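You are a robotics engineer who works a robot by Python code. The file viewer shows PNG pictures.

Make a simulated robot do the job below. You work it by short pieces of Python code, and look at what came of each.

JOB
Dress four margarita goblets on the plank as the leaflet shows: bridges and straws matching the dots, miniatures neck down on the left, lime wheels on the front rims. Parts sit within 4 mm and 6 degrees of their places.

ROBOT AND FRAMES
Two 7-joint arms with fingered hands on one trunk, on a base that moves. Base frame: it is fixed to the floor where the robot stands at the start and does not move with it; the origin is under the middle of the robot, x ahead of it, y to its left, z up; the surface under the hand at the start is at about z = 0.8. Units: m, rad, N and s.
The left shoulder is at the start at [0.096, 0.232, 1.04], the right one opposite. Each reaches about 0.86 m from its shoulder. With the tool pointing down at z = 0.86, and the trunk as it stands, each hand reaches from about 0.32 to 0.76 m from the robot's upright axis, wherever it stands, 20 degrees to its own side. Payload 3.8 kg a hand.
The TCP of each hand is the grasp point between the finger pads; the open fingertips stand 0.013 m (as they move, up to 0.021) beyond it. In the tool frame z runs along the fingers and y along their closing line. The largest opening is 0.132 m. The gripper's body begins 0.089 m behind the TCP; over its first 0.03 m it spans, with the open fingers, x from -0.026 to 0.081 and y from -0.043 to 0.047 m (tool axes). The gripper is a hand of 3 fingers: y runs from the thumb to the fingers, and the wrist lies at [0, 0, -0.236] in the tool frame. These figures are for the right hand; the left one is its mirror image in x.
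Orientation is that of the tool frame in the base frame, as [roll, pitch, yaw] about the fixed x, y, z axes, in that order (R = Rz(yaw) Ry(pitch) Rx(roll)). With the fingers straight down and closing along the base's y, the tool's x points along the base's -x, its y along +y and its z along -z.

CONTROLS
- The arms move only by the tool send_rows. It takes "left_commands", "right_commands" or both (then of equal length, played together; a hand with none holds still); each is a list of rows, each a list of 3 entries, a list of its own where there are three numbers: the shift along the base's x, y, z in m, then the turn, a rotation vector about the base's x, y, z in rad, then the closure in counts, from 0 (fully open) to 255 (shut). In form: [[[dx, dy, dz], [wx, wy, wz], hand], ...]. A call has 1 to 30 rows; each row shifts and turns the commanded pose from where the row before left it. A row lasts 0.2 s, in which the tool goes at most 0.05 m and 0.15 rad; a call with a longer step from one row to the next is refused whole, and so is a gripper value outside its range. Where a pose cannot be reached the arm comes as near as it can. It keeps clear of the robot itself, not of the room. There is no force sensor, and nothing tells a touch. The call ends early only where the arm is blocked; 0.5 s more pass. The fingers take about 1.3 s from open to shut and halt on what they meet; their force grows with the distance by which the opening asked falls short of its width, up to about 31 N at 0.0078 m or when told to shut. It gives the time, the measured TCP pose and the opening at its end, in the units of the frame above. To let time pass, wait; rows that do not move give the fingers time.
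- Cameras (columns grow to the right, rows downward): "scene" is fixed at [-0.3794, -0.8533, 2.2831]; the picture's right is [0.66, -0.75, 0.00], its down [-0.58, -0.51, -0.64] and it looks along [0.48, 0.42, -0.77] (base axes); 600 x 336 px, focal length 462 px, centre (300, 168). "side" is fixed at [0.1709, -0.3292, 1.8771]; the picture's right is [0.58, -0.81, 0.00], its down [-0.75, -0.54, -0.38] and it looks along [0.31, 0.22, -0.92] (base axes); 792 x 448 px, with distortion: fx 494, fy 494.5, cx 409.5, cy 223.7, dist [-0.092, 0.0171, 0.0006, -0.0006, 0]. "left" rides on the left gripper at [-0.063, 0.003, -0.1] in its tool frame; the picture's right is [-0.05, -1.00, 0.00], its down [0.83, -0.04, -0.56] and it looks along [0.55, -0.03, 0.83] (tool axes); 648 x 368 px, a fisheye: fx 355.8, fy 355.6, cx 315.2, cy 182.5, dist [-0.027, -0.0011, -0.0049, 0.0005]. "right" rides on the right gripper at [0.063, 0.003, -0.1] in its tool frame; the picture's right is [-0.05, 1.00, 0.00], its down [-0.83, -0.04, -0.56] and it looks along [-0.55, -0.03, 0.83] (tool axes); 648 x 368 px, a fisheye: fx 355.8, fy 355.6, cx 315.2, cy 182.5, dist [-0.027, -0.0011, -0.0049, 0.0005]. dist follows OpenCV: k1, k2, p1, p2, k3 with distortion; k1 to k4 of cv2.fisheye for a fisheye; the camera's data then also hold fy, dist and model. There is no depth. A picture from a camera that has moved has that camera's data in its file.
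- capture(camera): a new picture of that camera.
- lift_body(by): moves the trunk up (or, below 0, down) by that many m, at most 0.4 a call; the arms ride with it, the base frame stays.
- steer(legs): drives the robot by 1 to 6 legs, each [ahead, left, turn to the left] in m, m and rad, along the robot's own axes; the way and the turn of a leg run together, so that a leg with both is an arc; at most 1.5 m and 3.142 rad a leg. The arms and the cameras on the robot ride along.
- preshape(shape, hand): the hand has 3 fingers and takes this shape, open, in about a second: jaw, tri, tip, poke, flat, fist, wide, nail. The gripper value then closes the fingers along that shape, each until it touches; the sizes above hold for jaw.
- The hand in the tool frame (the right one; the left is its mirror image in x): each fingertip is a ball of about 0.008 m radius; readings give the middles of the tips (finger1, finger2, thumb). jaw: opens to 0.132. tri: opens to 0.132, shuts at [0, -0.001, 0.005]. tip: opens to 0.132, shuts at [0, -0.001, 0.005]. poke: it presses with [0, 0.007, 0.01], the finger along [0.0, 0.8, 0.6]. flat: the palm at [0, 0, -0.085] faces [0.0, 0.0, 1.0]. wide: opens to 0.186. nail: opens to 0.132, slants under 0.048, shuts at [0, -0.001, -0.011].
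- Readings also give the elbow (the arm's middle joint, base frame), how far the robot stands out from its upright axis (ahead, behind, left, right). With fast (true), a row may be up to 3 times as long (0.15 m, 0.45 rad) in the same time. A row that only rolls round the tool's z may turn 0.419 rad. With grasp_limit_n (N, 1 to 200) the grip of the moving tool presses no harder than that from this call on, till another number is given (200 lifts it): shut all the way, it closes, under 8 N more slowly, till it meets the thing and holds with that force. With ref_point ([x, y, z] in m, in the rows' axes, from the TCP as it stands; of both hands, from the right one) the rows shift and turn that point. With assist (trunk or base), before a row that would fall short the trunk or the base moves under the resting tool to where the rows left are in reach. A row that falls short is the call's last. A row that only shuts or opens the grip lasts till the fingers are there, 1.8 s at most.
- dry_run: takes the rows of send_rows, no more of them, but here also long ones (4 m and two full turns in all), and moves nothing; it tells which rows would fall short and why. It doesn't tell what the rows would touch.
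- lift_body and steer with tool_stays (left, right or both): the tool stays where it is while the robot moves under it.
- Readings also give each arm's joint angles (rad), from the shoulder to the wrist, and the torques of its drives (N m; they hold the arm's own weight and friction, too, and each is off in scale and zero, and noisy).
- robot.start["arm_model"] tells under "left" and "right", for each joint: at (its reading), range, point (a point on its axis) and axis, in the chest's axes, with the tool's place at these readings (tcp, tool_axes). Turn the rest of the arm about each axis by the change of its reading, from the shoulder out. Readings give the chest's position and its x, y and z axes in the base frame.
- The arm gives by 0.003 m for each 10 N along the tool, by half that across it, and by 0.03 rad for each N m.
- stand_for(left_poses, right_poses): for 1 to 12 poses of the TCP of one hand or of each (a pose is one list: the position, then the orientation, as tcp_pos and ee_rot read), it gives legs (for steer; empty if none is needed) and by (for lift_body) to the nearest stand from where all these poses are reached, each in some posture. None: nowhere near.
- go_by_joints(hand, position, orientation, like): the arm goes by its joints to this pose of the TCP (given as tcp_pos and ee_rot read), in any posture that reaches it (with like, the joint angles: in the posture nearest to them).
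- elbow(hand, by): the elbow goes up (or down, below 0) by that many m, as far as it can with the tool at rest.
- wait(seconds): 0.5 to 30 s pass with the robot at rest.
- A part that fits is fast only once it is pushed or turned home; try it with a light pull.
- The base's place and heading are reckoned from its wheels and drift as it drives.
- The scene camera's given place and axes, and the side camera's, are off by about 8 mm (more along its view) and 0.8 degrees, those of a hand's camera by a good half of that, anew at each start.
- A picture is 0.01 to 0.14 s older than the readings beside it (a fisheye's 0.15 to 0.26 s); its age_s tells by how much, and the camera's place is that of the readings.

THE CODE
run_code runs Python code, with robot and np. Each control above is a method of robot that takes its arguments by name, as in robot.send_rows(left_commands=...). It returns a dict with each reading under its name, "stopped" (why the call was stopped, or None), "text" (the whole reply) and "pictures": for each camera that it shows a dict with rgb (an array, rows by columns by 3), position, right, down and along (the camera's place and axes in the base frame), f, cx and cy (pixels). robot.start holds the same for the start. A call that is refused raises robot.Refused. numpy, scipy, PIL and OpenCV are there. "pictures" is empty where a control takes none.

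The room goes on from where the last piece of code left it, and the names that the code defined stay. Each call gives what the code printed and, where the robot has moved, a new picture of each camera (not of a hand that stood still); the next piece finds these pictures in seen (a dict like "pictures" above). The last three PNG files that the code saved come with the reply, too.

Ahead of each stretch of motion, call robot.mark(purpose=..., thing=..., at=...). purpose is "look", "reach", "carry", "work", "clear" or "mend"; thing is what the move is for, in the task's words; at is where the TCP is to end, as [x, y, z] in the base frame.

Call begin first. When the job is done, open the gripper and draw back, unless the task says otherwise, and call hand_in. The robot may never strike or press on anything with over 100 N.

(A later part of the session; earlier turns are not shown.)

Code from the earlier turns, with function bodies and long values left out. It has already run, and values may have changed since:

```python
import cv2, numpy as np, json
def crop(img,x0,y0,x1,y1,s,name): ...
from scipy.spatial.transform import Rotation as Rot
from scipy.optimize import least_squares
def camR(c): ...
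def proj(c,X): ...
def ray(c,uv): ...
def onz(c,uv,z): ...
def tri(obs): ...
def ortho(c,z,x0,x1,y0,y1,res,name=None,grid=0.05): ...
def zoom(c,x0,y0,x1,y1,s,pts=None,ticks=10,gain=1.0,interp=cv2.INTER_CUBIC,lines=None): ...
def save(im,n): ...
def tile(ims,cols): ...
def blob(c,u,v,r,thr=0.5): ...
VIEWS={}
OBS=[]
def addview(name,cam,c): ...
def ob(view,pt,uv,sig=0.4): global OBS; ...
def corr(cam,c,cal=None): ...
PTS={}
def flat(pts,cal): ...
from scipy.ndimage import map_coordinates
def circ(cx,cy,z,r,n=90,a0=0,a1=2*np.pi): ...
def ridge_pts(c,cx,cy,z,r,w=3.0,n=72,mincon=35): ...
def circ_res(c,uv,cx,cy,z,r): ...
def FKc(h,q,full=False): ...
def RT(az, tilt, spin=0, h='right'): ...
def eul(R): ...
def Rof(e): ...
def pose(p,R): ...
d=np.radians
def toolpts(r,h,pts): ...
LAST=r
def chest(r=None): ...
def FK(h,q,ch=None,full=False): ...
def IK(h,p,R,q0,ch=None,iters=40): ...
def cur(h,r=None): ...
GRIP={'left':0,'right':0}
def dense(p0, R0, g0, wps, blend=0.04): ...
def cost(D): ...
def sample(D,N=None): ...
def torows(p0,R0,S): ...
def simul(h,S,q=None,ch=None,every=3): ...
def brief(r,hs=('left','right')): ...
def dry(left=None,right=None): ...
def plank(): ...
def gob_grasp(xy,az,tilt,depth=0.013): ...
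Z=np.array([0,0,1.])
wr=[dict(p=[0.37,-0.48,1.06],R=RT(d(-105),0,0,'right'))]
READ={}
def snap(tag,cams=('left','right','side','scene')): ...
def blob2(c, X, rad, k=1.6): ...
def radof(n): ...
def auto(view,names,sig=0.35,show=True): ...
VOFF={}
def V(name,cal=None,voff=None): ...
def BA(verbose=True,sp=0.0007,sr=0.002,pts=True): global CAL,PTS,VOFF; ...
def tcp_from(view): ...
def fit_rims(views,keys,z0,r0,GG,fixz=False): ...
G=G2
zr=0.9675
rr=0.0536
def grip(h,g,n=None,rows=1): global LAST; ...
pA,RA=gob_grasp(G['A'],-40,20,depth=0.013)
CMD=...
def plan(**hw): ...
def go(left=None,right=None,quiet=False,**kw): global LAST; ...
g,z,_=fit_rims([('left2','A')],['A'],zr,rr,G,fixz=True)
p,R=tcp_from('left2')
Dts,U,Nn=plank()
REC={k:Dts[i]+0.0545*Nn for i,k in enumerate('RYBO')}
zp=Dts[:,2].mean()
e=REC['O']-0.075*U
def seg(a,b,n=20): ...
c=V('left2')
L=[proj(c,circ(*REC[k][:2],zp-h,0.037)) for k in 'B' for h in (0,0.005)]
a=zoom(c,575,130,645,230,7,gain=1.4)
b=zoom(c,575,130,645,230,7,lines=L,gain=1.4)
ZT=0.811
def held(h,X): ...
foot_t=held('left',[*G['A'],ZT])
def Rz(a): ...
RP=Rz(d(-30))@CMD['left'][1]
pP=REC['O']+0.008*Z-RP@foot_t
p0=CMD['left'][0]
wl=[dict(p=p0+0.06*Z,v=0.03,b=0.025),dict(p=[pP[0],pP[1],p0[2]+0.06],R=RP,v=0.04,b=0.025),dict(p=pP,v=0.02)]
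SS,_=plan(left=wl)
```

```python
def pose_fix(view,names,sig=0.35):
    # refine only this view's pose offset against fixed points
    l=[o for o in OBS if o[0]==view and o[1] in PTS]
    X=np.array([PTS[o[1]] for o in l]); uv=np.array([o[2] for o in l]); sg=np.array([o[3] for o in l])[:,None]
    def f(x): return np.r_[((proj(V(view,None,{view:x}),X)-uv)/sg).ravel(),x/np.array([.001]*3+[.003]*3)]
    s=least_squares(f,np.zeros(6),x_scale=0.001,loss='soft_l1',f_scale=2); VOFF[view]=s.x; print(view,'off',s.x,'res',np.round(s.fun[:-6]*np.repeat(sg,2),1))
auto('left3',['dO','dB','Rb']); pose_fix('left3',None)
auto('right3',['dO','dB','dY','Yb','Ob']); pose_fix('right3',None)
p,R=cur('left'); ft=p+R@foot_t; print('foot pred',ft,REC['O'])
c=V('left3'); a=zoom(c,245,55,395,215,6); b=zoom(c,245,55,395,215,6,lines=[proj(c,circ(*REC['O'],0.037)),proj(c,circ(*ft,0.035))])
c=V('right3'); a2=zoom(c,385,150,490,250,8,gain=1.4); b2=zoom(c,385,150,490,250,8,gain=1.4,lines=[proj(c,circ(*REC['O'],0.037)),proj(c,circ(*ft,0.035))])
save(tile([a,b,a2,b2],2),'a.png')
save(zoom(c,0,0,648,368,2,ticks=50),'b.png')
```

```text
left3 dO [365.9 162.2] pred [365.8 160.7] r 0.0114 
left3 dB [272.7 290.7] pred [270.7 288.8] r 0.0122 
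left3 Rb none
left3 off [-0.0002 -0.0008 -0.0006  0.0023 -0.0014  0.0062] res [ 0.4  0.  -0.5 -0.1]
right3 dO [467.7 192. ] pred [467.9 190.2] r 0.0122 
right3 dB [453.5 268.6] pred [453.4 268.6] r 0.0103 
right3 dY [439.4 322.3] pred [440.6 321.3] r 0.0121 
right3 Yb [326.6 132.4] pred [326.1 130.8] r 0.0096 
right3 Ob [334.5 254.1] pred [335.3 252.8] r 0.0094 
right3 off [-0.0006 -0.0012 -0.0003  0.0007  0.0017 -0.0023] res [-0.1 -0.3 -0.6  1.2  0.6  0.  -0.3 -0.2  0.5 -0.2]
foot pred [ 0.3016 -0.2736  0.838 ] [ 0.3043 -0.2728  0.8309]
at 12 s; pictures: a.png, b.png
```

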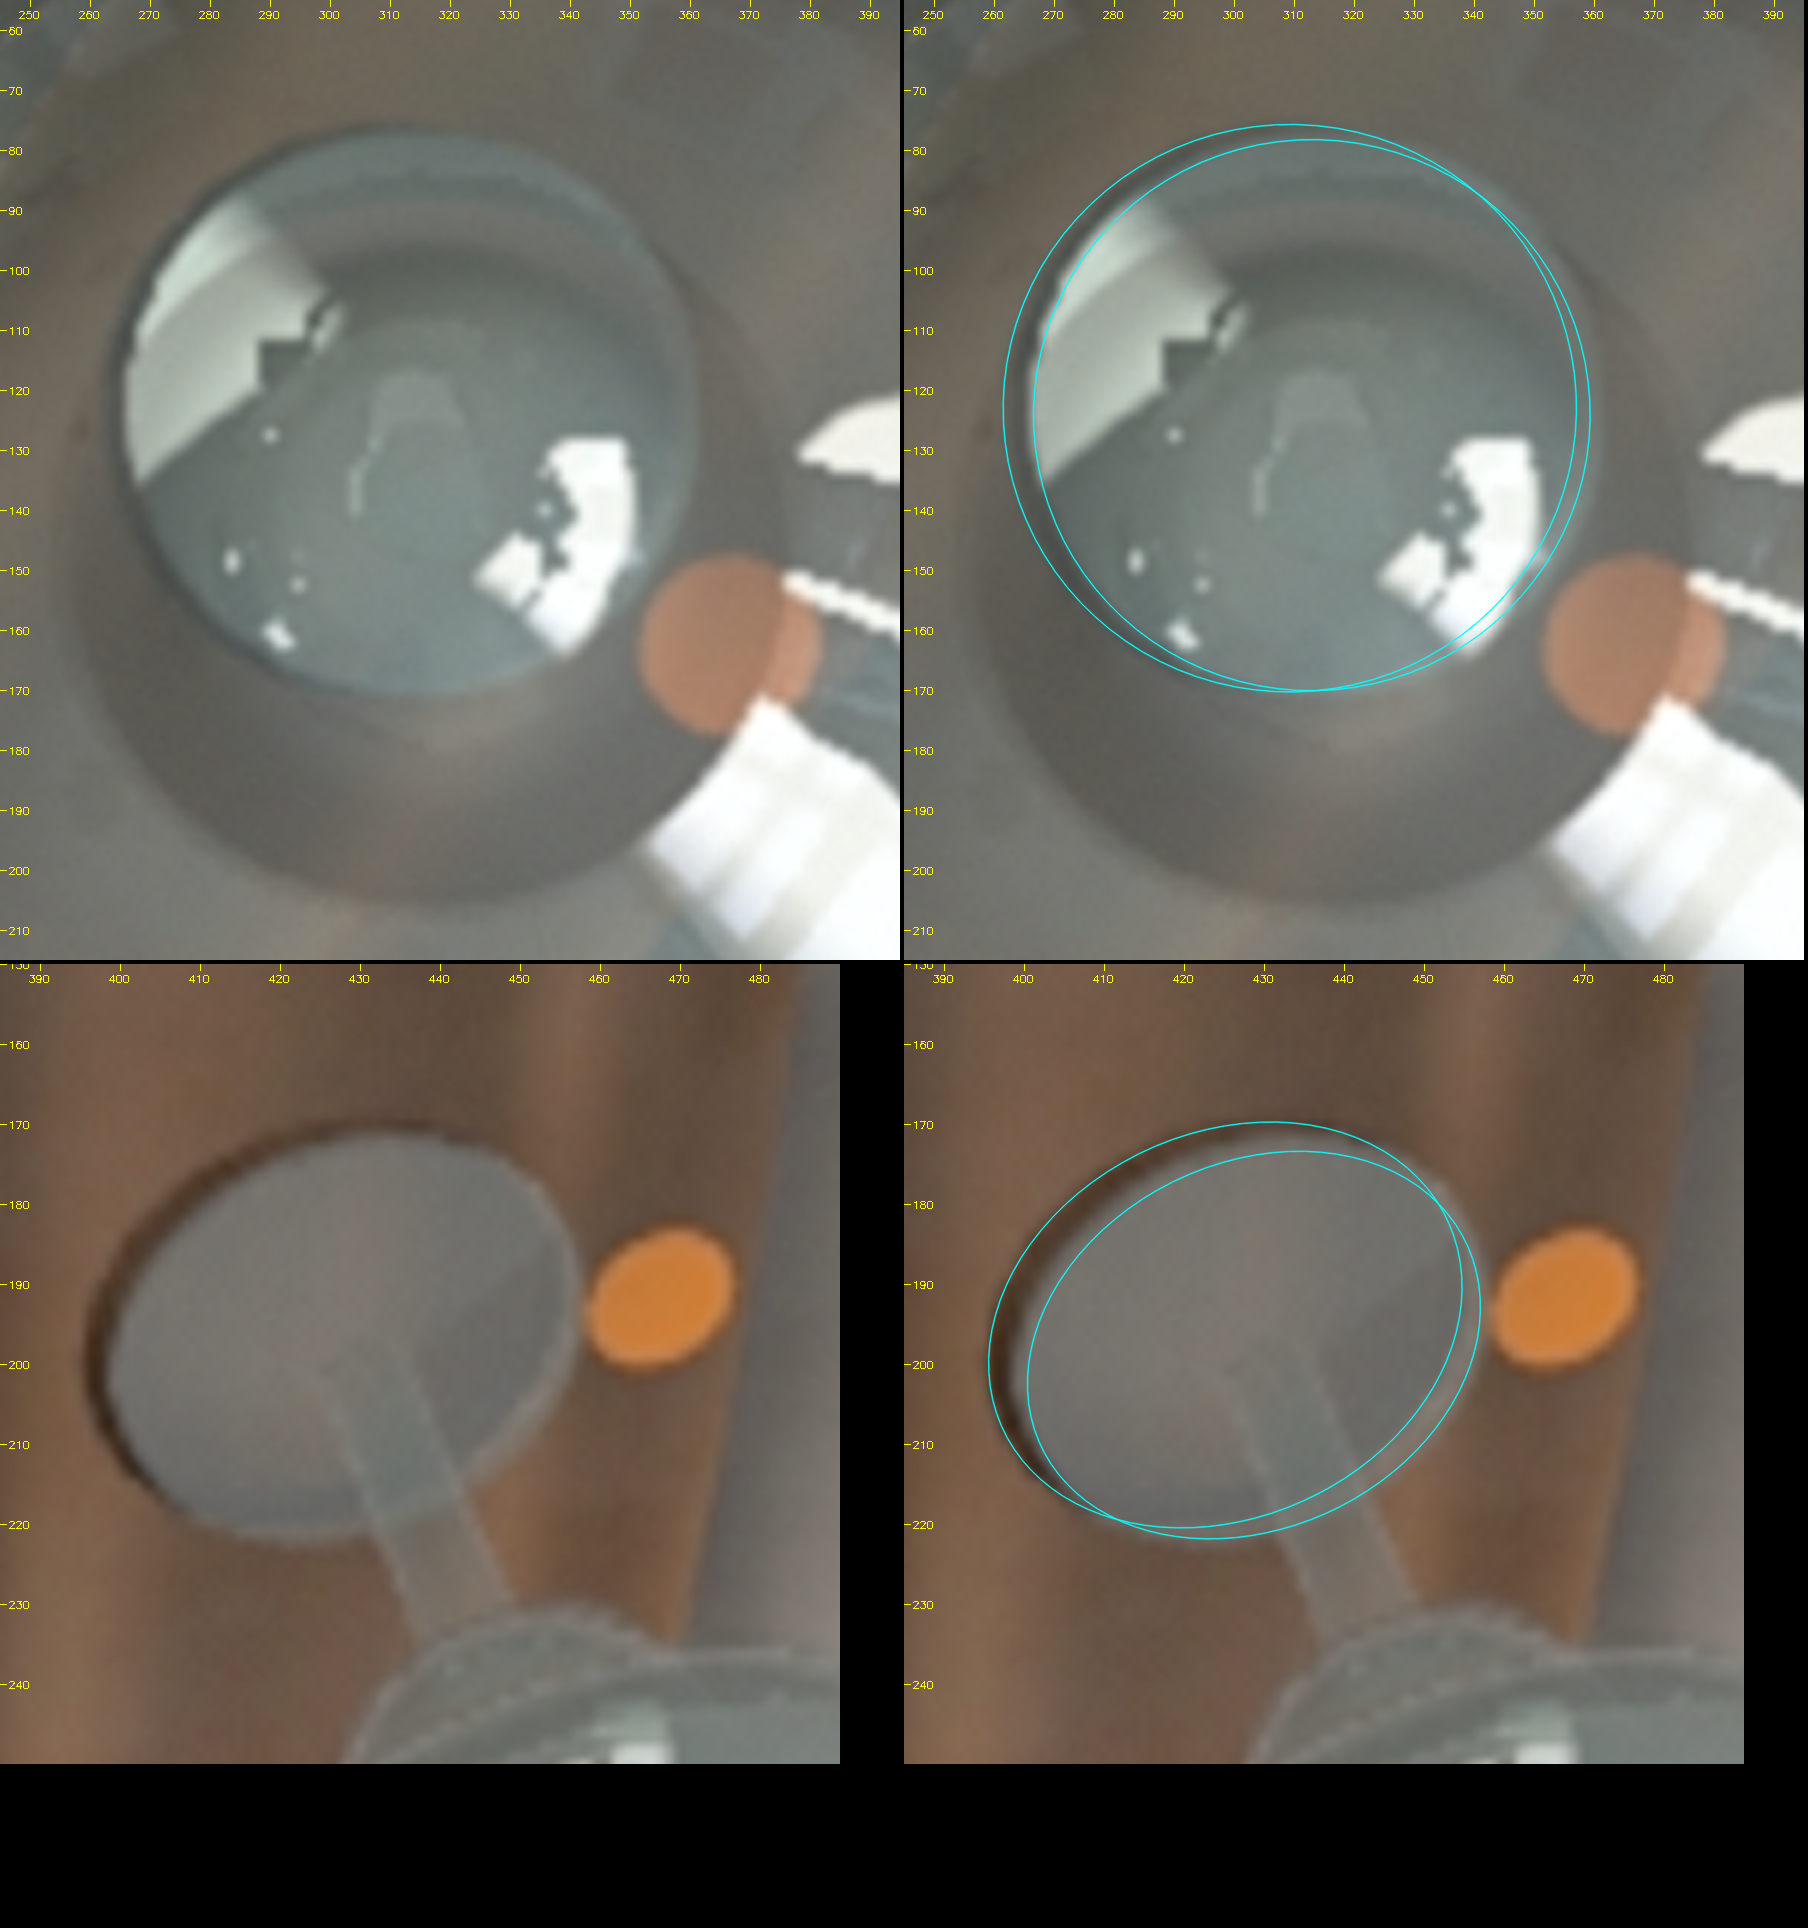

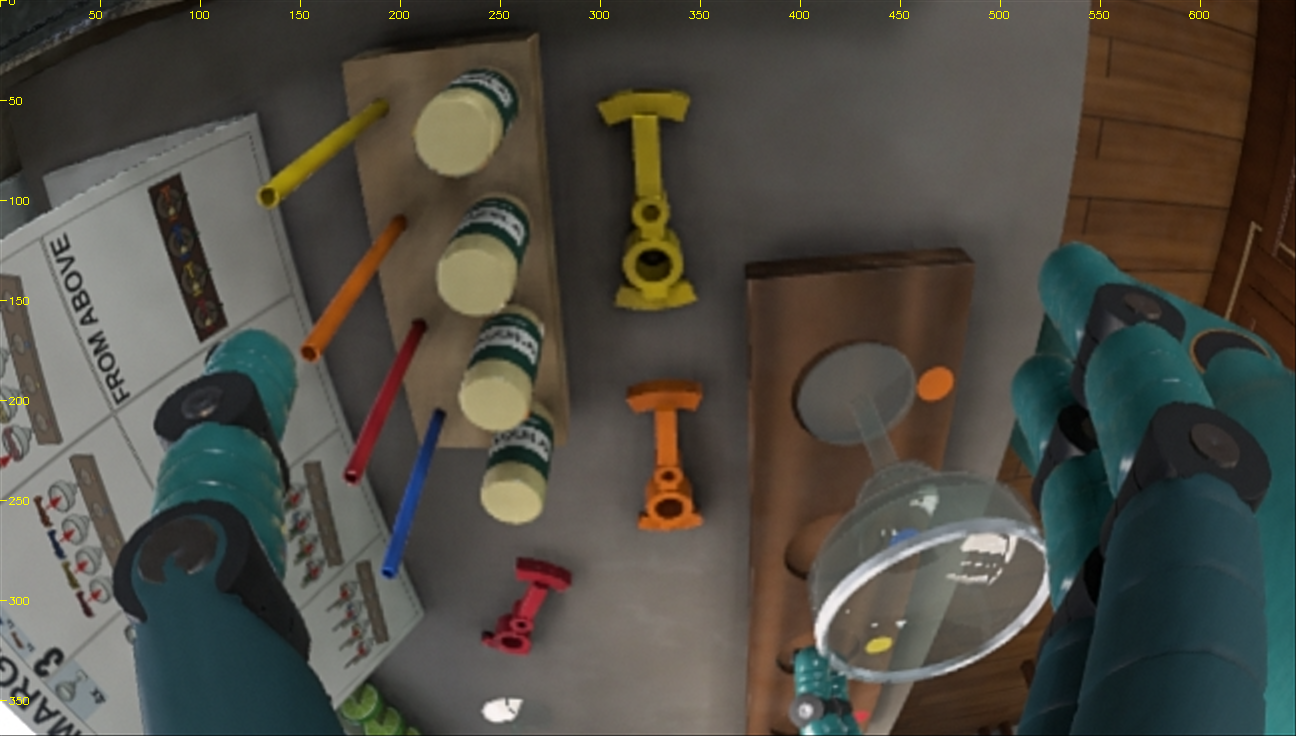

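```python
def edge_pts(c,P0,w,pol=0,n=25,ch=None,minc=4):
    # strongest colour edge along the normals of closed polyline P0
    img=cv2.GaussianBlur(c['rgb'].astype(np.float32),(0,0),0.6); out=[]; m=len(P0)
    for i in range(m):
        t=P0[(i+1)%m]-P0[i-1]; t/=np.linalg.norm(t); nn=np.array([t[1],-t[0]])
        if nn@(P0[i]-P0.mean(0))<0: nn=-nn
        s=np.linspace(-w,w,n); q=P0[i]+s[:,None]*nn
        if q.min()<0 or q[:,0].max()>img.shape[1]-1 or q[:,1].max()>img.shape[0]-1: continue
        v=np.stack([map_coordinates(img[...,k],[q[:,1],q[:,0]],order=1) for k in range(3)],1)
        g=np.gradient(v,s,axis=0); gm=np.linalg.norm(g,axis=1) if ch is None else g@np.array(ch,float)
        j=np.argmax(gm)
        if gm[j]<minc or j in(0,n-1): continue
        ww=np.clip(gm-0.6*gm[j],0,None)*(np.abs(s-s[j])<1.6); out.append(P0[i]+nn*(ww@s)/ww.sum())
    return np.array(out).reshape(-1,2)
def fit_circle(c,X,r,w=3,ch=None,fixr=False,minc=4,n=72):
    x=np.array([X[0],X[1],r])
    for it in range(3):
        uv=edge_pts(c,proj(c,circ(x[0],x[1],X[2],x[2],n+1)[:-1]),w if it==0 else min(w,2),ch=ch,minc=minc)
        s=least_squares(lambda y:np.r_[circ_res(c,uv,y[0],y[1],X[2],y[2]),(y[2]-r)*(1e5 if fixr else 0)],x,loss='cauchy',f_scale=0.3,x_scale=0.001); x=s.x
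    return x,len(uv),np.median(np.abs(s.fun)),uv
for v in ['left3','right3']:
    f=fit_circle(V(v),[ft[0],ft[1],0.839],0.036,ch=[0.5,-0.3,-1.2],minc=2); print(v,f[:3])
for v,k in [('right1','O'),('right1','B'),('left1','R'),('left1','Y'),('right0','O'),('right0','B'),('right0','Y'),('left0','Y'),('left0','B'),('side1','O'),('side1','B'),('side1','Y'),('side1','R')]:
    f=fit_circle(V(v),REC[k],0.037,w=2,ch=[1,1,1],minc=6); print(v,k,np.round(1000*(f[0][:2]-REC[k][:2]),1),f[0][2].round(4),f[1:3])
```

```text
left3 (array([ 0.301 , -0.2742,  0.0359]), 69, np.float64(0.18234057628012623))
right3 (array([ 0.3018, -0.2754,  0.0365]), 72, np.float64(0.12195437515063716))
right1 O [ 0.2 -1. ] 0.0373 (69, np.float64(0.16787794495476835))
right1 B [ 0.1 -1.1] 0.0374 (58, np.float64(0.13845356208631227))
left1 R [ 0.4 -0.4] 0.0372 (72, np.float64(0.12468669330613369))
left1 Y [ 0.6 -0.2] 0.0372 (71, np.float64(0.17807057353913502))
right0 O [-0.1 -0.3] 0.0373 (72, np.float64(0.15765438639593443))
right0 B [-0.1 -0.3] 0.0374 (70, np.float64(0.17047363826515494))
right0 Y [ 0.  -0.4] 0.0374 (70, np.float64(0.1403295314259206))
left0 Y [ 0.3 -0.4] 0.0373 (72, np.float64(0.15413827063685842))
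left0 B [ 0.1 -0. ] 0.0371 (63, np.float64(0.12760122279166636))
side1 O [-0.2 -0.5] 0.0372 (71, np.float64(0.1613354020318763))
side1 B [ 0.1 -0.3] 0.0374 (63, np.float64(0.18740368628963344))
side1 Y [ 0.1 -0.5] 0.0376 (64, np.float64(0.0798368584160748))
side1 R [ 0.3 -0.7] 0.0375 (72, np.float64(0.1480151773943503))
at 12 s; pictures: none, as the robot has not moved
```

```python
def recs():
    global Dts,U,Nn,REC,zp
    Dts,U,Nn=plank(); zp=Dts[:,2].mean(); REC={k:Dts[i]+0.0547*Nn-0.0004*U for i,k in enumerate('RYBO')}
recs()
def nudge(h,dp,g=None,rot=None,v=0.012,**kw):
    w=dict(p=CMD[h][0]+np.array(dp,float),v=v)
    if g is not None: w['g']=g
    if rot is not None: w['R']=Rot.from_rotvec(rot).as_matrix()@CMD[h][1]
    return go(**{h:[w]},**kw)
nudge('left',[0.0033,0.0012,-0.005]); snap('4',('left','right'))
def foot_check(tag,k,zf,dots,right=True):
    out=[]; ims=[]
    for v,nm in [('left'+tag,dots)]+([('right'+tag,['dO','Yb','Ob'])] if right else []):
        auto(v,nm); pose_fix(v,None); p,R=cur('left'); ft=p+R@foot_t; c=V(v)
        f=fit_circle(c,[ft[0],ft[1],zf],0.036,w=4 if v[0]=='l' else 3,ch=[0.5,-0.3,-1.2],minc=2); print(v,f[:3],'foot-recess mm',np.round(1000*(f[0][:2]-REC[k][:2]),1),'pred z',ft[2]); out.append(f[0][:2])
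        u0,v0=proj(c,REC[k]); hw=62 if v[0]=='l' else 42; s=7 if v[0]=='l' else 10
        ims.append(zoom(c,u0-hw,v0-hw,u0+hw,v0+hw,s,gain=1.3,pts=f[3],lines=[proj(c,circ(*REC[k],0.0373))]))
    save(tile(ims,2),'a.png'); return out
foot_check('4','O',0.834,['dO','dB']);
```

```text
left rows 1 err mm [-1.7  0.4 -0.1] deg [-0.41  0.15 -0.01]
t 12.5 stopped None chest [-0.0113, 0.0002, 1.1782] base [-0.0019, 0.0017, -0.0]
left [0.3065, -0.2677, 0.9849] [-3.138, 0.347, 1.922] open 0.1009 tips [[-0.0117, 0.0572, 0.006], [0.0123, 0.0563, 0.0062], [-0.0005, -0.0632, 0.0039]] 
   q [1.89, 0.056, -1.302, 1.503, -1.695, 1.236, -0.929] tq [13.53, 5.38, 6.8, 0.25, -0.06, -0.29, -0.15] elb [0.3287, 0.1069, 1.2187]
left4 dO [369.5 162.7] pred [371.4 163.3] r 0.0110 
left4 dB [275.1 292.3] pred [274.8 292. ] r 0.0118 
left4 off [ 0.0007  0.0001 -0.0005  0.0002  0.001   0.0075] res [ 0.5  0.2 -0.4 -0.2]
left4 (array([ 0.303 , -0.2731,  0.0361]), 69, np.float64(0.25791570391841784)) foot-recess mm [-1.4  0.1] pred z 0.8338068612747468
right4 dO [467.5 191.9] pred [467.9 190.3] r 0.0122 
right4 Yb [326.5 132.3] pred [326.1 131. ] r 0.0096 
right4 Ob [334.5 254. ] pred [335.3 253. ] r 0.0093 
right4 off [-0.0003 -0.0006 -0.0003  0.0015  0.0012 -0.0038] res [ 0.  -0.  -0.4 -0.1  0.4  0.1]
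right4 (array([ 0.3039, -0.2741,  0.0363]), 72, np.float64(0.1759340202830514)) foot-recess mm [-0.5 -0.9] pred z 0.8338068612747468
at 13 s; pictures: scene, left, side, a.png
```

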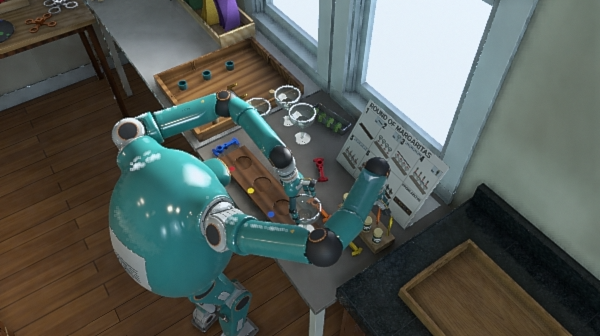

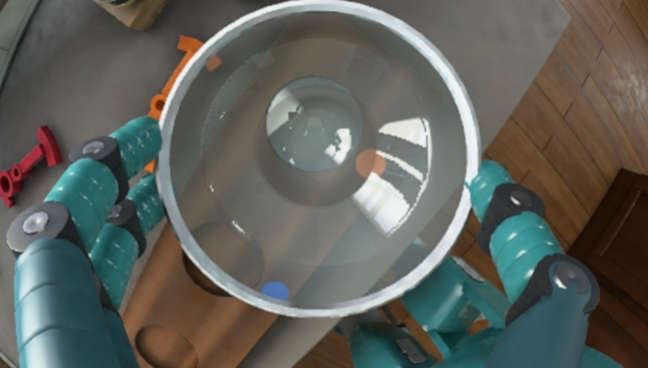

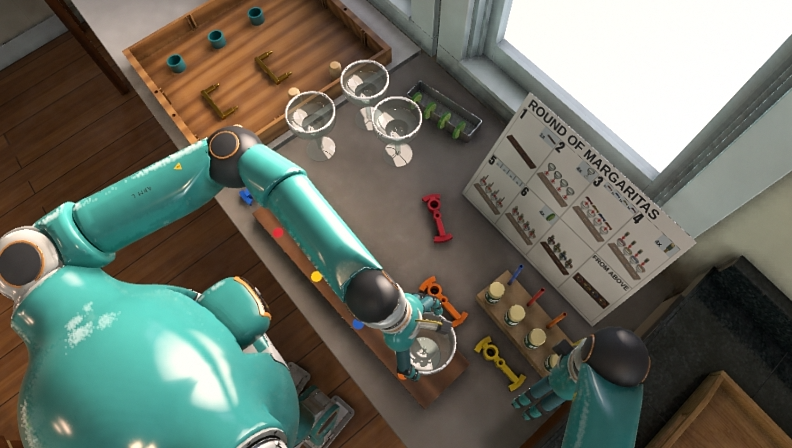

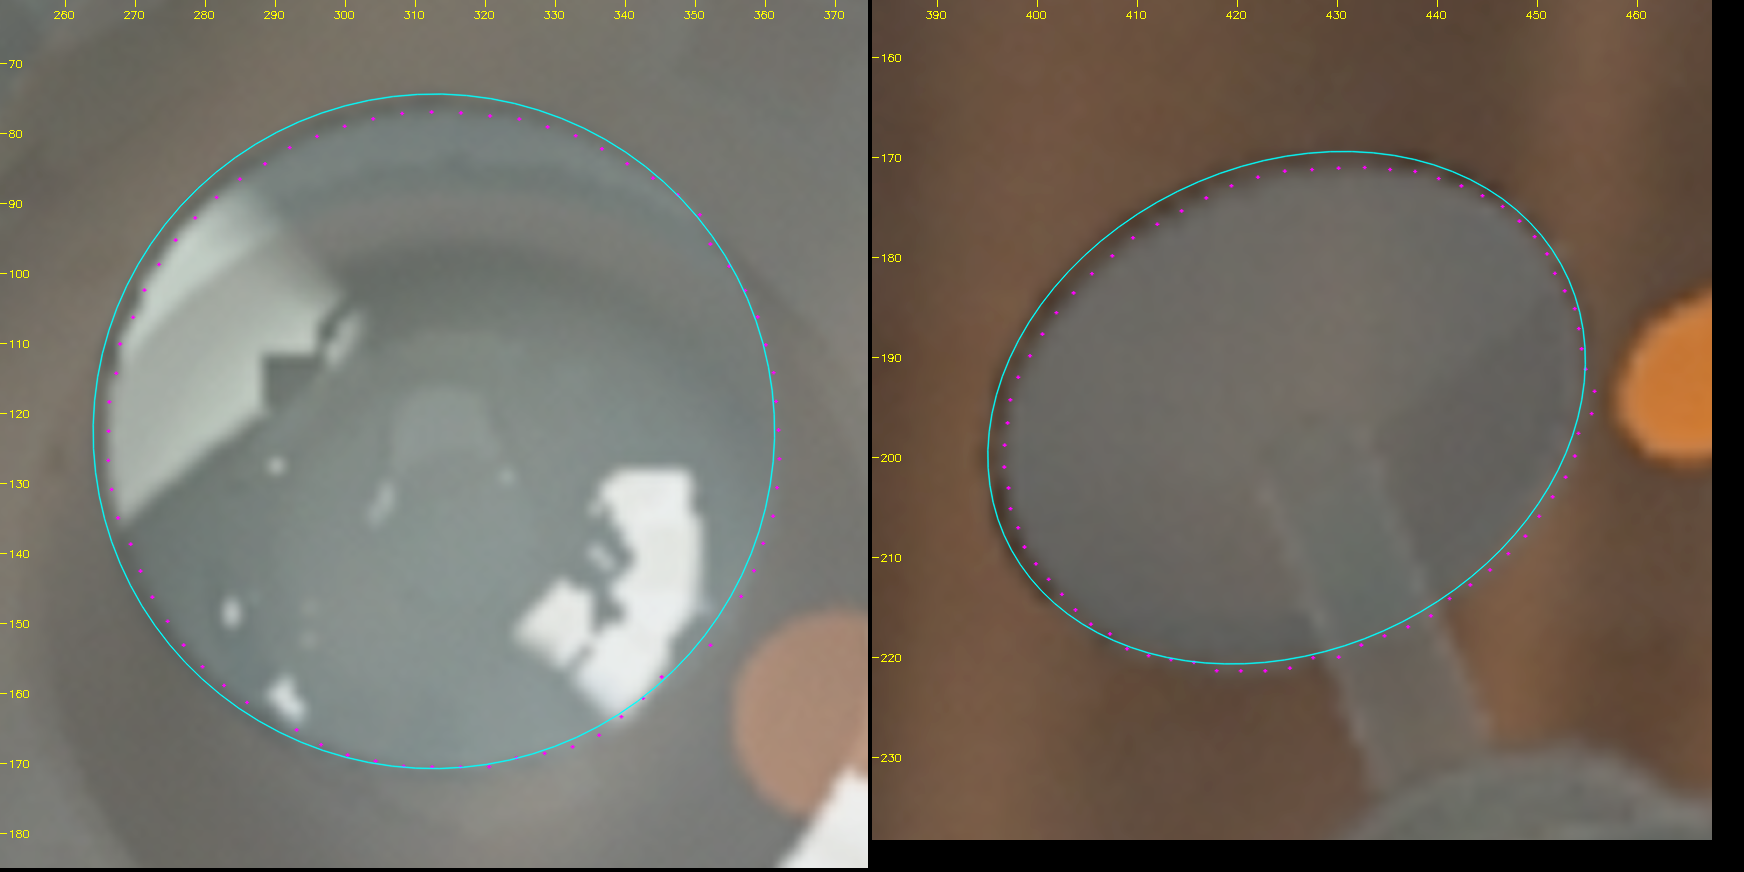

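```python
p0=CMD['left'][0]
go(left=[dict(p=p0+[0.0014,0,-0.001],v=0.004,b=0.001),dict(p=p0+[0.0014,0,-0.010],v=0.005)]); snap('5',('left','right','side'))
foot_check('5','O',0.826,['dO','dB']);
g,z,_=fit_rims([('left5','O'),('right5','O'),('side5','O')],['O'],zr+0.012,rr,{'O':REC['O']})
```

```text
left rows 4 err mm [-1.   1.5  1.5] deg [-0.48  0.18 -0.03]
t 13.7 stopped None chest [-0.0119, 0.0002, 1.1783] base [-0.0019, 0.0017, -0.0]
left [0.3086, -0.2666, 0.9765] [-3.137, 0.348, 1.922] open 0.1003 tips [[-0.0117, 0.0572, 0.006], [0.0123, 0.0563, 0.0062], [-0.0002, -0.064, 0.0038]] 
   q [1.878, 0.051, -1.314, 1.494, -1.703, 1.223, -0.932] tq [12.48, 4.81, 4.67, -0.14, -0.08, 0.21, -0.19] elb [0.3272, 0.1028, 1.2172]
left5 dO [376.1 166.3] pred [375.2 166.4] r 0.0107 
left5 dB [277.5 295.6] pred [275.8 298.1] r 0.0088 REJ
left5 off [-0.0004  0.      0.0001 -0.0001 -0.001  -0.    ] res [-0.  0.]
left5 (array([ 0.3057, -0.271 ,  0.0359]), 61, np.float64(0.1598218854426241)) foot-recess mm [1.3 2.3] pred z 0.8254133276401172
right5 dO [467.2 191.8] pred [467.6 190.4] r 0.0123 
right5 Yb [326.2 132.2] pred [325.7 131. ] r 0.0095 
right5 Ob [334.2 253.8] pred [335.  253.1] r 0.0093 
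right5 off [-0.0003 -0.0006 -0.0004  0.0012  0.0011 -0.0036] res [ 0.  -0.  -0.4 -0.1  0.4  0.1]
right5 (array([ 0.305 , -0.2721,  0.0353]), 72, np.float64(0.24386709533358877)) foot-recess mm [0.7 1.1] pred z 0.8254133276401172
{'O': array([ 0.3074, -0.27  ])} z 0.9816 r 0.0541 [64, 67, 34] med 0.55
at 14 s; pictures: scene, left, side, a.png
```

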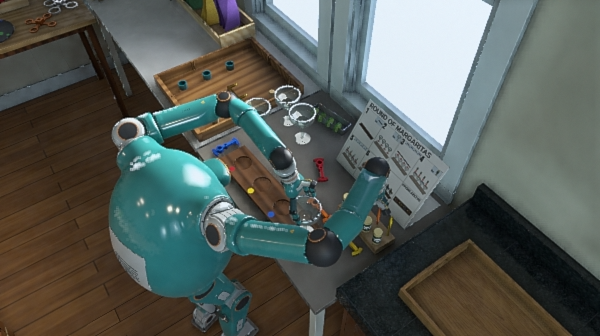

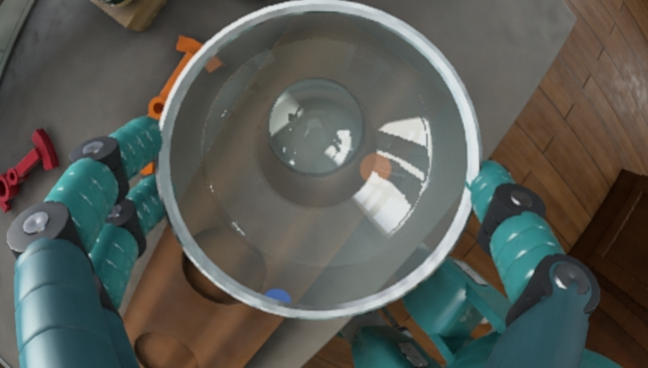

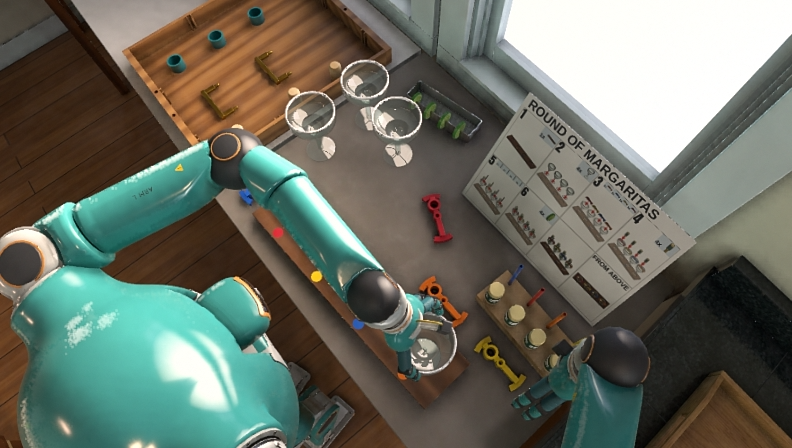

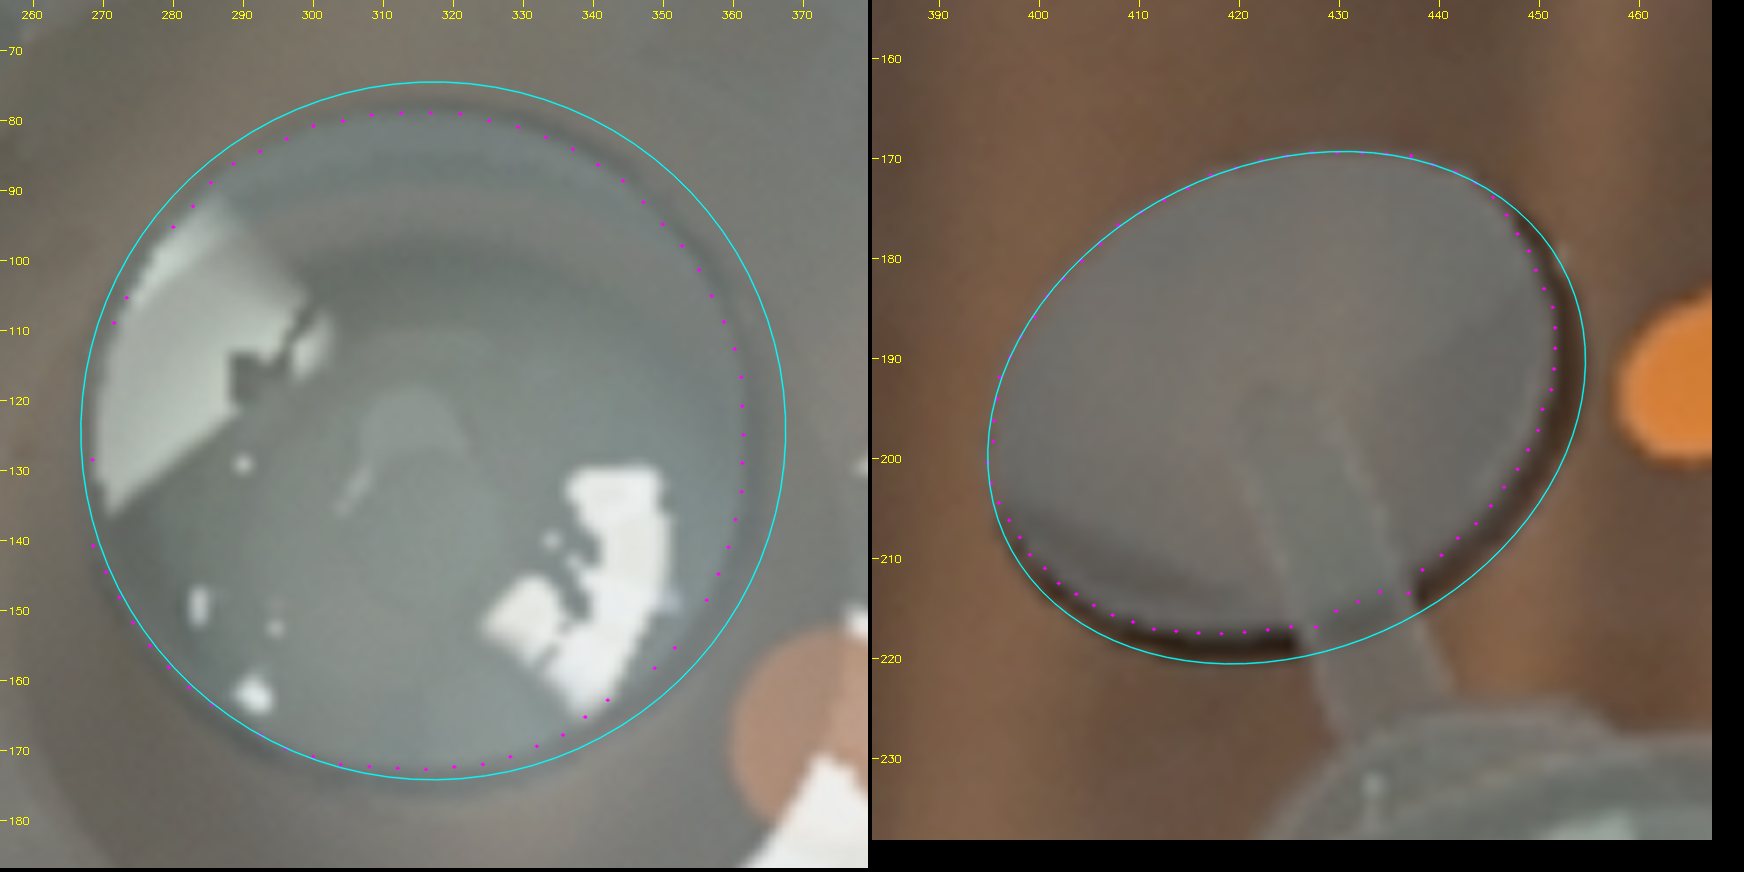

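```python
def force(h,r1,r0):
    T,A,pt,ax=FK(h,r1[h+'_joint angles'],chest(r1),True); J=np.cross(ax,T-pt)
    dt=np.array(r1[h+'_joint torques'])-np.array(r0[h+'_joint torques']); w=1/np.array([.5,.5,.4,.3,.12,.12,.1])
    return np.round(-np.linalg.lstsq(J*w[:,None],dt*w,rcond=None)[0],1)
rfree=READ['left4']; print('F on hand now',force('left',LAST,rfree))
robot.mark(purpose='work',thing='first goblet',at=[float(x) for x in CMD['left'][0]-0.002*Z])
r=nudge('left',[-0.0005,-0.0005,-0.002],quiet=True); print('F',force('left',r,rfree)); snap('6',('left','right'))
r=nudge('left',[0,0,0.006],quiet=True); print('F',force('left',r,rfree)); snap('7',('left','right'))
ims=[zoom(V(v),385,155,480,240,6,gain=1.3) for v in ['right5','right6','right7']]+[zoom(V(v),250,60,400,195,4,gain=1.3) for v in ['left5','left6','left7']]
save(tile(ims,3),'a.png')
```

```text
F on hand now [-1.1 -0.3  4.9]
left rows 1 err mm [-0.9  1.7  3. ] deg [-0.48  0.18 -0.03]
F [-1.3  0.3  7.4]
left rows 1 err mm [-1.8  0.4  0.2] deg [-0.25  0.38 -0.18]
F [-0.7  0.7 -0.2]
at 15 s; pictures: scene, side, a.png
```

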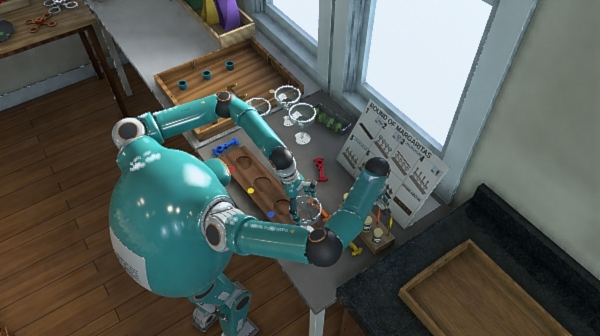

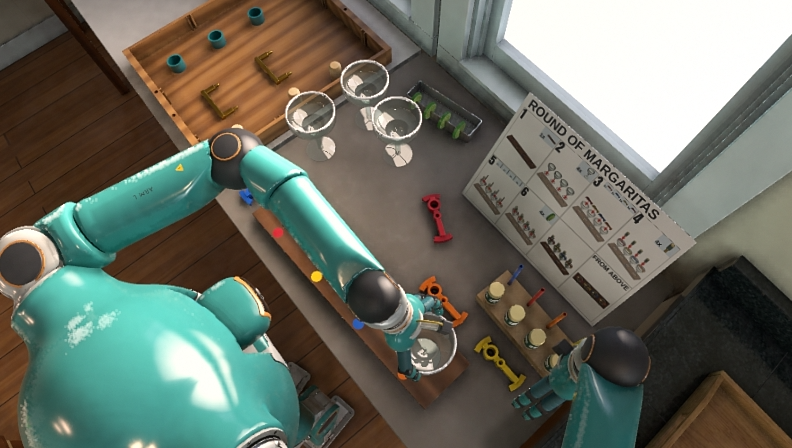

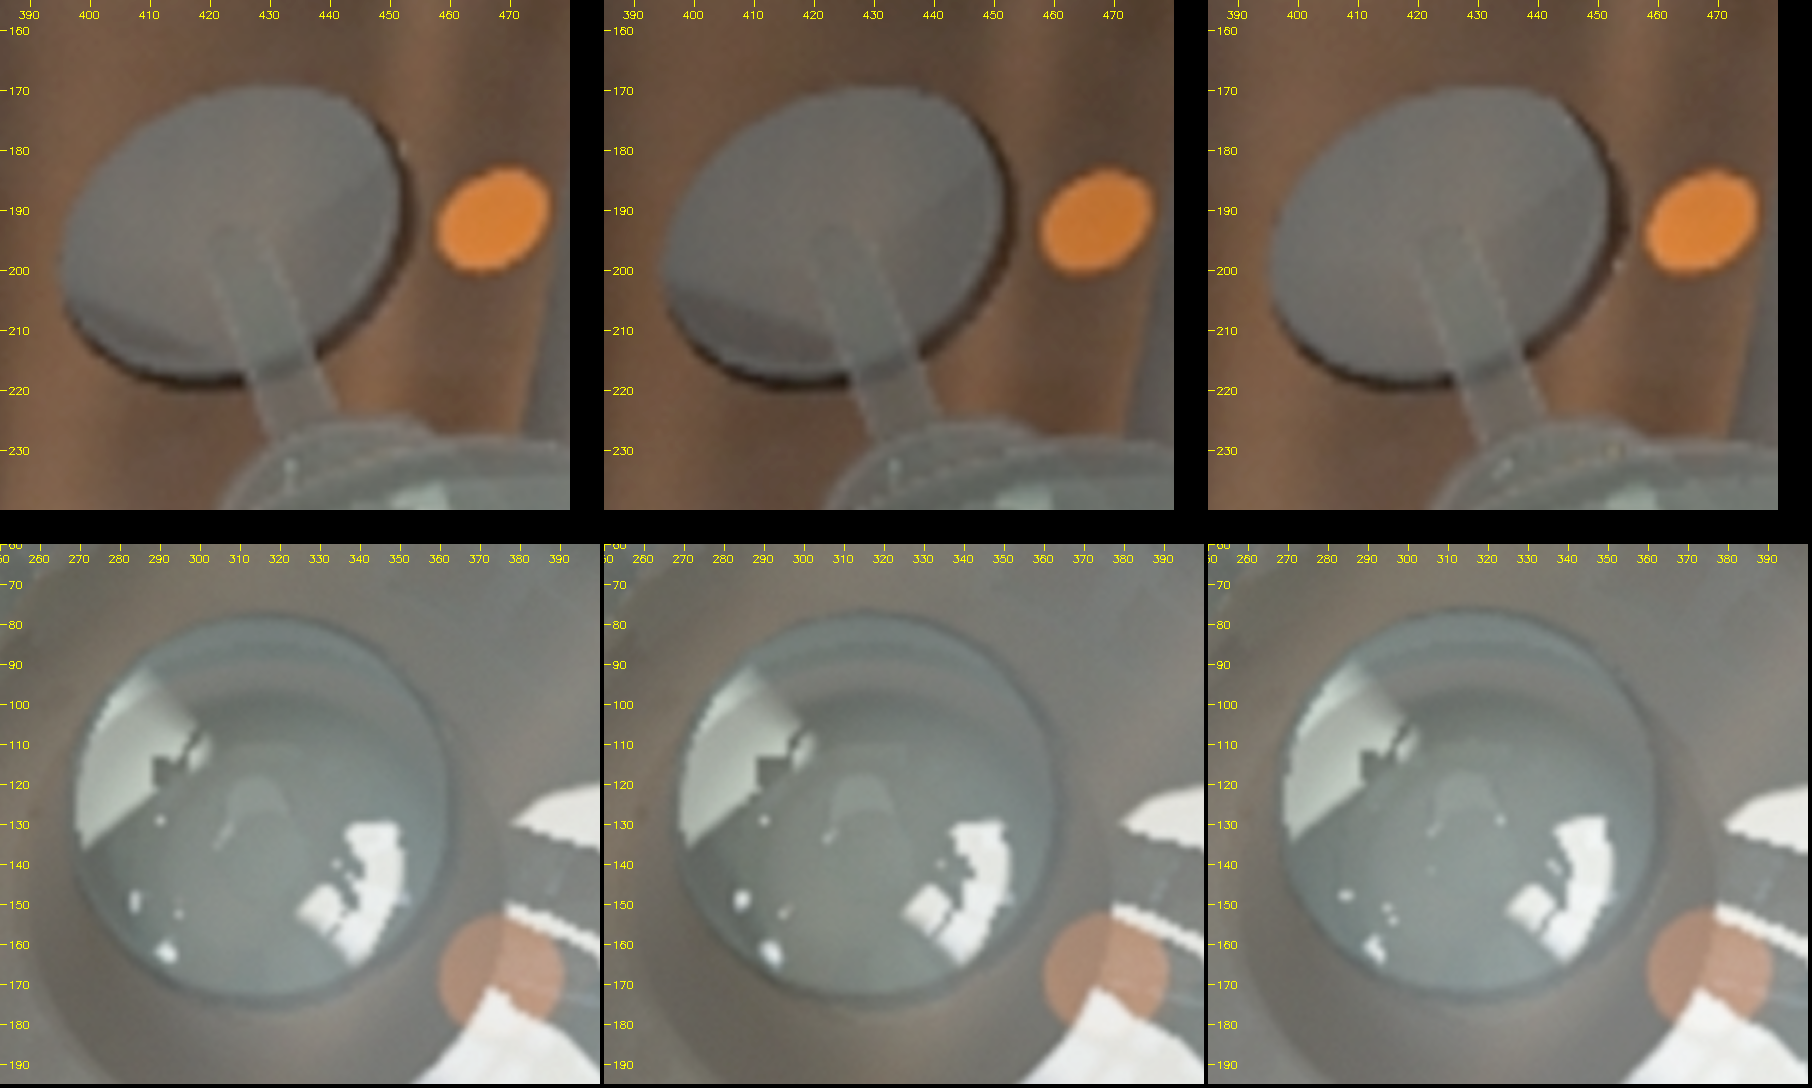

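```python
def gob_grasp(xy,az,tilt,depth=0.013):
    R=RT(d(az),d(tilt),0,'left'); return np.array([xy[0],xy[1],zr-depth])-R@np.array([0,-0.002,0.005]),R
nudge('left',[0,0,-0.003],quiet=True)
robot.mark(purpose='clear',thing='first goblet',at=[float(x) for x in CMD['left'][0]+0.06*Z])
grip('left',0)
pD,RD=gob_grasp(G['D'],-40,20)
p0=CMD['left'][0]
wl=[dict(p=p0+0.07*Z,v=0.03,b=0.025),dict(p=pD+0.075*Z,R=RD,b=0.02),dict(p=pD+0.045*Z,v=0.03)]
robot.mark(purpose='reach',thing='second goblet',at=[float(x) for x in pD])
go(left=wl); snap('8')
auto('left8',['dR','dY','Bb']); pose_fix('left8',None)
fit_rims([('left8','D')],['D'],zr,rr,G,fixz=True)
fit_rims([('right8','O'),('side8','O'),('scene8','O')],['O'],zr+0.012,rr,{'O':REC['O']}); print(G['D'],REC['O'])
```

```text
left rows 1 err mm [-1.1 -0.6  0.8] deg [-0.38  0.22 -0.03]
t 16.6 stopped None chest [-0.0115, 0.0002, 1.1782] base [-0.0019, 0.0017, -0.0]
left [0.3093, -0.2687, 0.9754] [-3.137, 0.346, 1.922] open 0.1319 tips [[-0.0112, 0.0748, 0.0052], [0.0113, 0.0738, 0.0052], [-0.0002, -0.075, 0.0032]] 
   q [1.878, 0.047, -1.314, 1.489, -1.705, 1.223, -0.932] tq [13.24, 4.66, 5.51, 0.32, -0.11, -0.23, -0.14] elb [0.3273, 0.1031, 1.2165]
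left rows 17 err mm [-2.  -0.9 -1.1] deg [-0.33 -0.01 -0.17]
t 20.4 stopped None chest [-0.0118, 0.0002, 1.1784] base [-0.0019, 0.0017, -0.0]
left [0.5716, 0.223, 1.0031] [-3.137, 0.353, 2.442] open 0.1319 tips [[-0.0112, 0.0748, 0.0052], [0.0113, 0.0738, 0.0052], [-0.0002, -0.075, 0.0032]] 
   q [1.485, 1.152, -1.157, 1.564, -1.515, 1.255, -1.532] tq [14.33, 5.86, 5.59, 0.34, -0.03, -0.31, -0.12] elb [0.2695, 0.4561, 1.214]
left8 dR [508.3 250.7] pred [502.9 271.3] r 0.0157 REJ
left8 dY [593.9 211.1] pred [594.7 211.1] r 0.0122 
left8 Bb [383.1 310.9] pred [380.6 311.6] r 0.0094 
left8 off [-0.0025 -0.0003 -0.0025  0.0006  0.0005  0.0012] res [ 0.7 -0.1 -0.6  0.1]
{'D': array([0.5722, 0.223 ])} z 0.9675 r 0.0526 [72] med 0.23
{'O': array([ 0.307 , -0.2729])} z 0.9833 r 0.0533 [68, 68, 63] med 0.27
[0.5736 0.2213] [ 0.3044 -0.2732  0.8309]
at 20 s; pictures: scene, left, side
```

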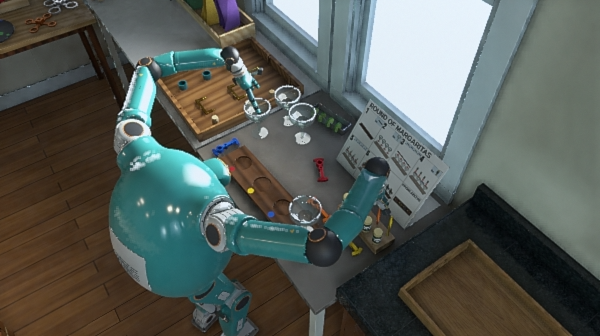

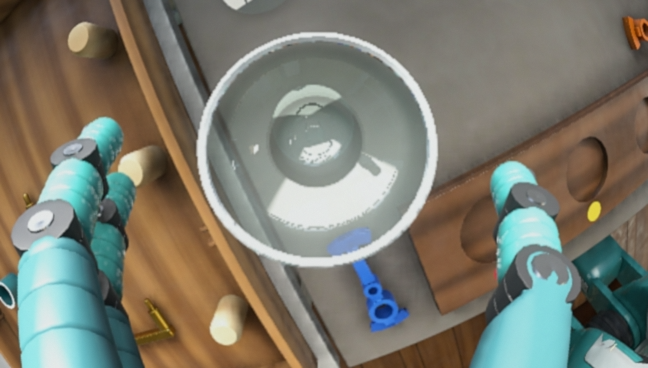

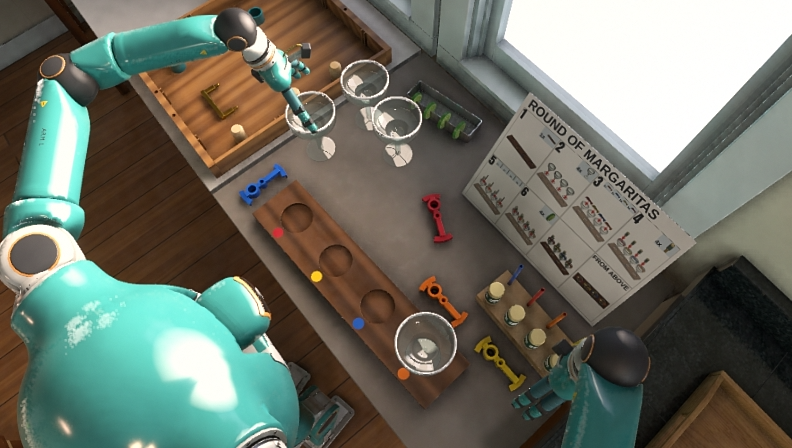

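```python
def rim_rel(view,X0,r=0.0537):
    # rim centre from one hand picture (radius known), in that picture's own frame; also offset from the TCP
    c=corr(*VIEWS[view]); x=np.array(X0,float)
    for it in range(3):
        pxm=c['f']/np.linalg.norm(c['position']-x); uv=ridge_pts(c,*x,r,w=pxm*(0.008 if it==0 else 0.005),mincon=25)
        s=least_squares(lambda y:circ_res(c,uv,*y,r),x,loss='cauchy',f_scale=0.4,x_scale=0.001); x=s.x
    p,R=tcp_from(view); print(view,'rim',x,'n',len(uv),'med %.2f'%np.median(np.abs(s.fun)),'in tool',R.T@(x-p)); return x-p
def take_goblet(tag,xy,R):
    off=rim_rel('left'+tag,[*xy,zr])
    dp=off-0.013*Z-R@np.array([0,-0.002,0.005]); print('dp',dp)
    p0=CMD['left'][0]
    go(left=[dict(p=p0+dp*[1,1,0.4],v=0.025,b=0.008),dict(p=p0+dp,v=0.02)],quiet=True)
    grip('left',255,14); snap(tag+'g',('left','side'))
    off=rim_rel('left'+tag+'g',[*xy,zr]); p,Rm=tcp_from('left'+tag+'g')
    return Rm.T@(off-(zr-ZT)*Z)
foot_t=take_goblet('8',G['D'],RD); print(foot_t)
```

```text
left8 rim [0.5694 0.2218 0.9621] n 72 med 0.24 in tool [ 0.0154 -0.0035  0.0381]
dp [-0.0033  0.0006 -0.0494]
left rows 4 err mm [-1.9 -0.2 -0.3] deg [-0.3   0.03 -0.17]
t 23.2 stopped None chest [-0.0118, 0.0002, 1.1784] base [-0.0019, 0.0017, -0.0]
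left [0.5684, 0.2243, 0.9548] [-3.137, 0.352, 2.442] open 0.1023 tips [[-0.0117, 0.058, 0.0053], [0.0121, 0.0574, 0.0052], [0.0004, -0.0625, 0.0041]] 
   q [1.403, 1.14, -1.182, 1.587, -1.574, 1.169, -1.52] tq [14.69, 5.41, 5.98, 0.67, 0.17, -0.22, -0.21] elb [0.2662, 0.4572, 1.1916]
left8g rim [0.5701 0.2201 0.9671] n 61 med 0.39 in tool [-0.0068 -0.0022 -0.0107]
[ 0.0475 -0.002   0.1361]
at 23 s; pictures: scene, left, side
```

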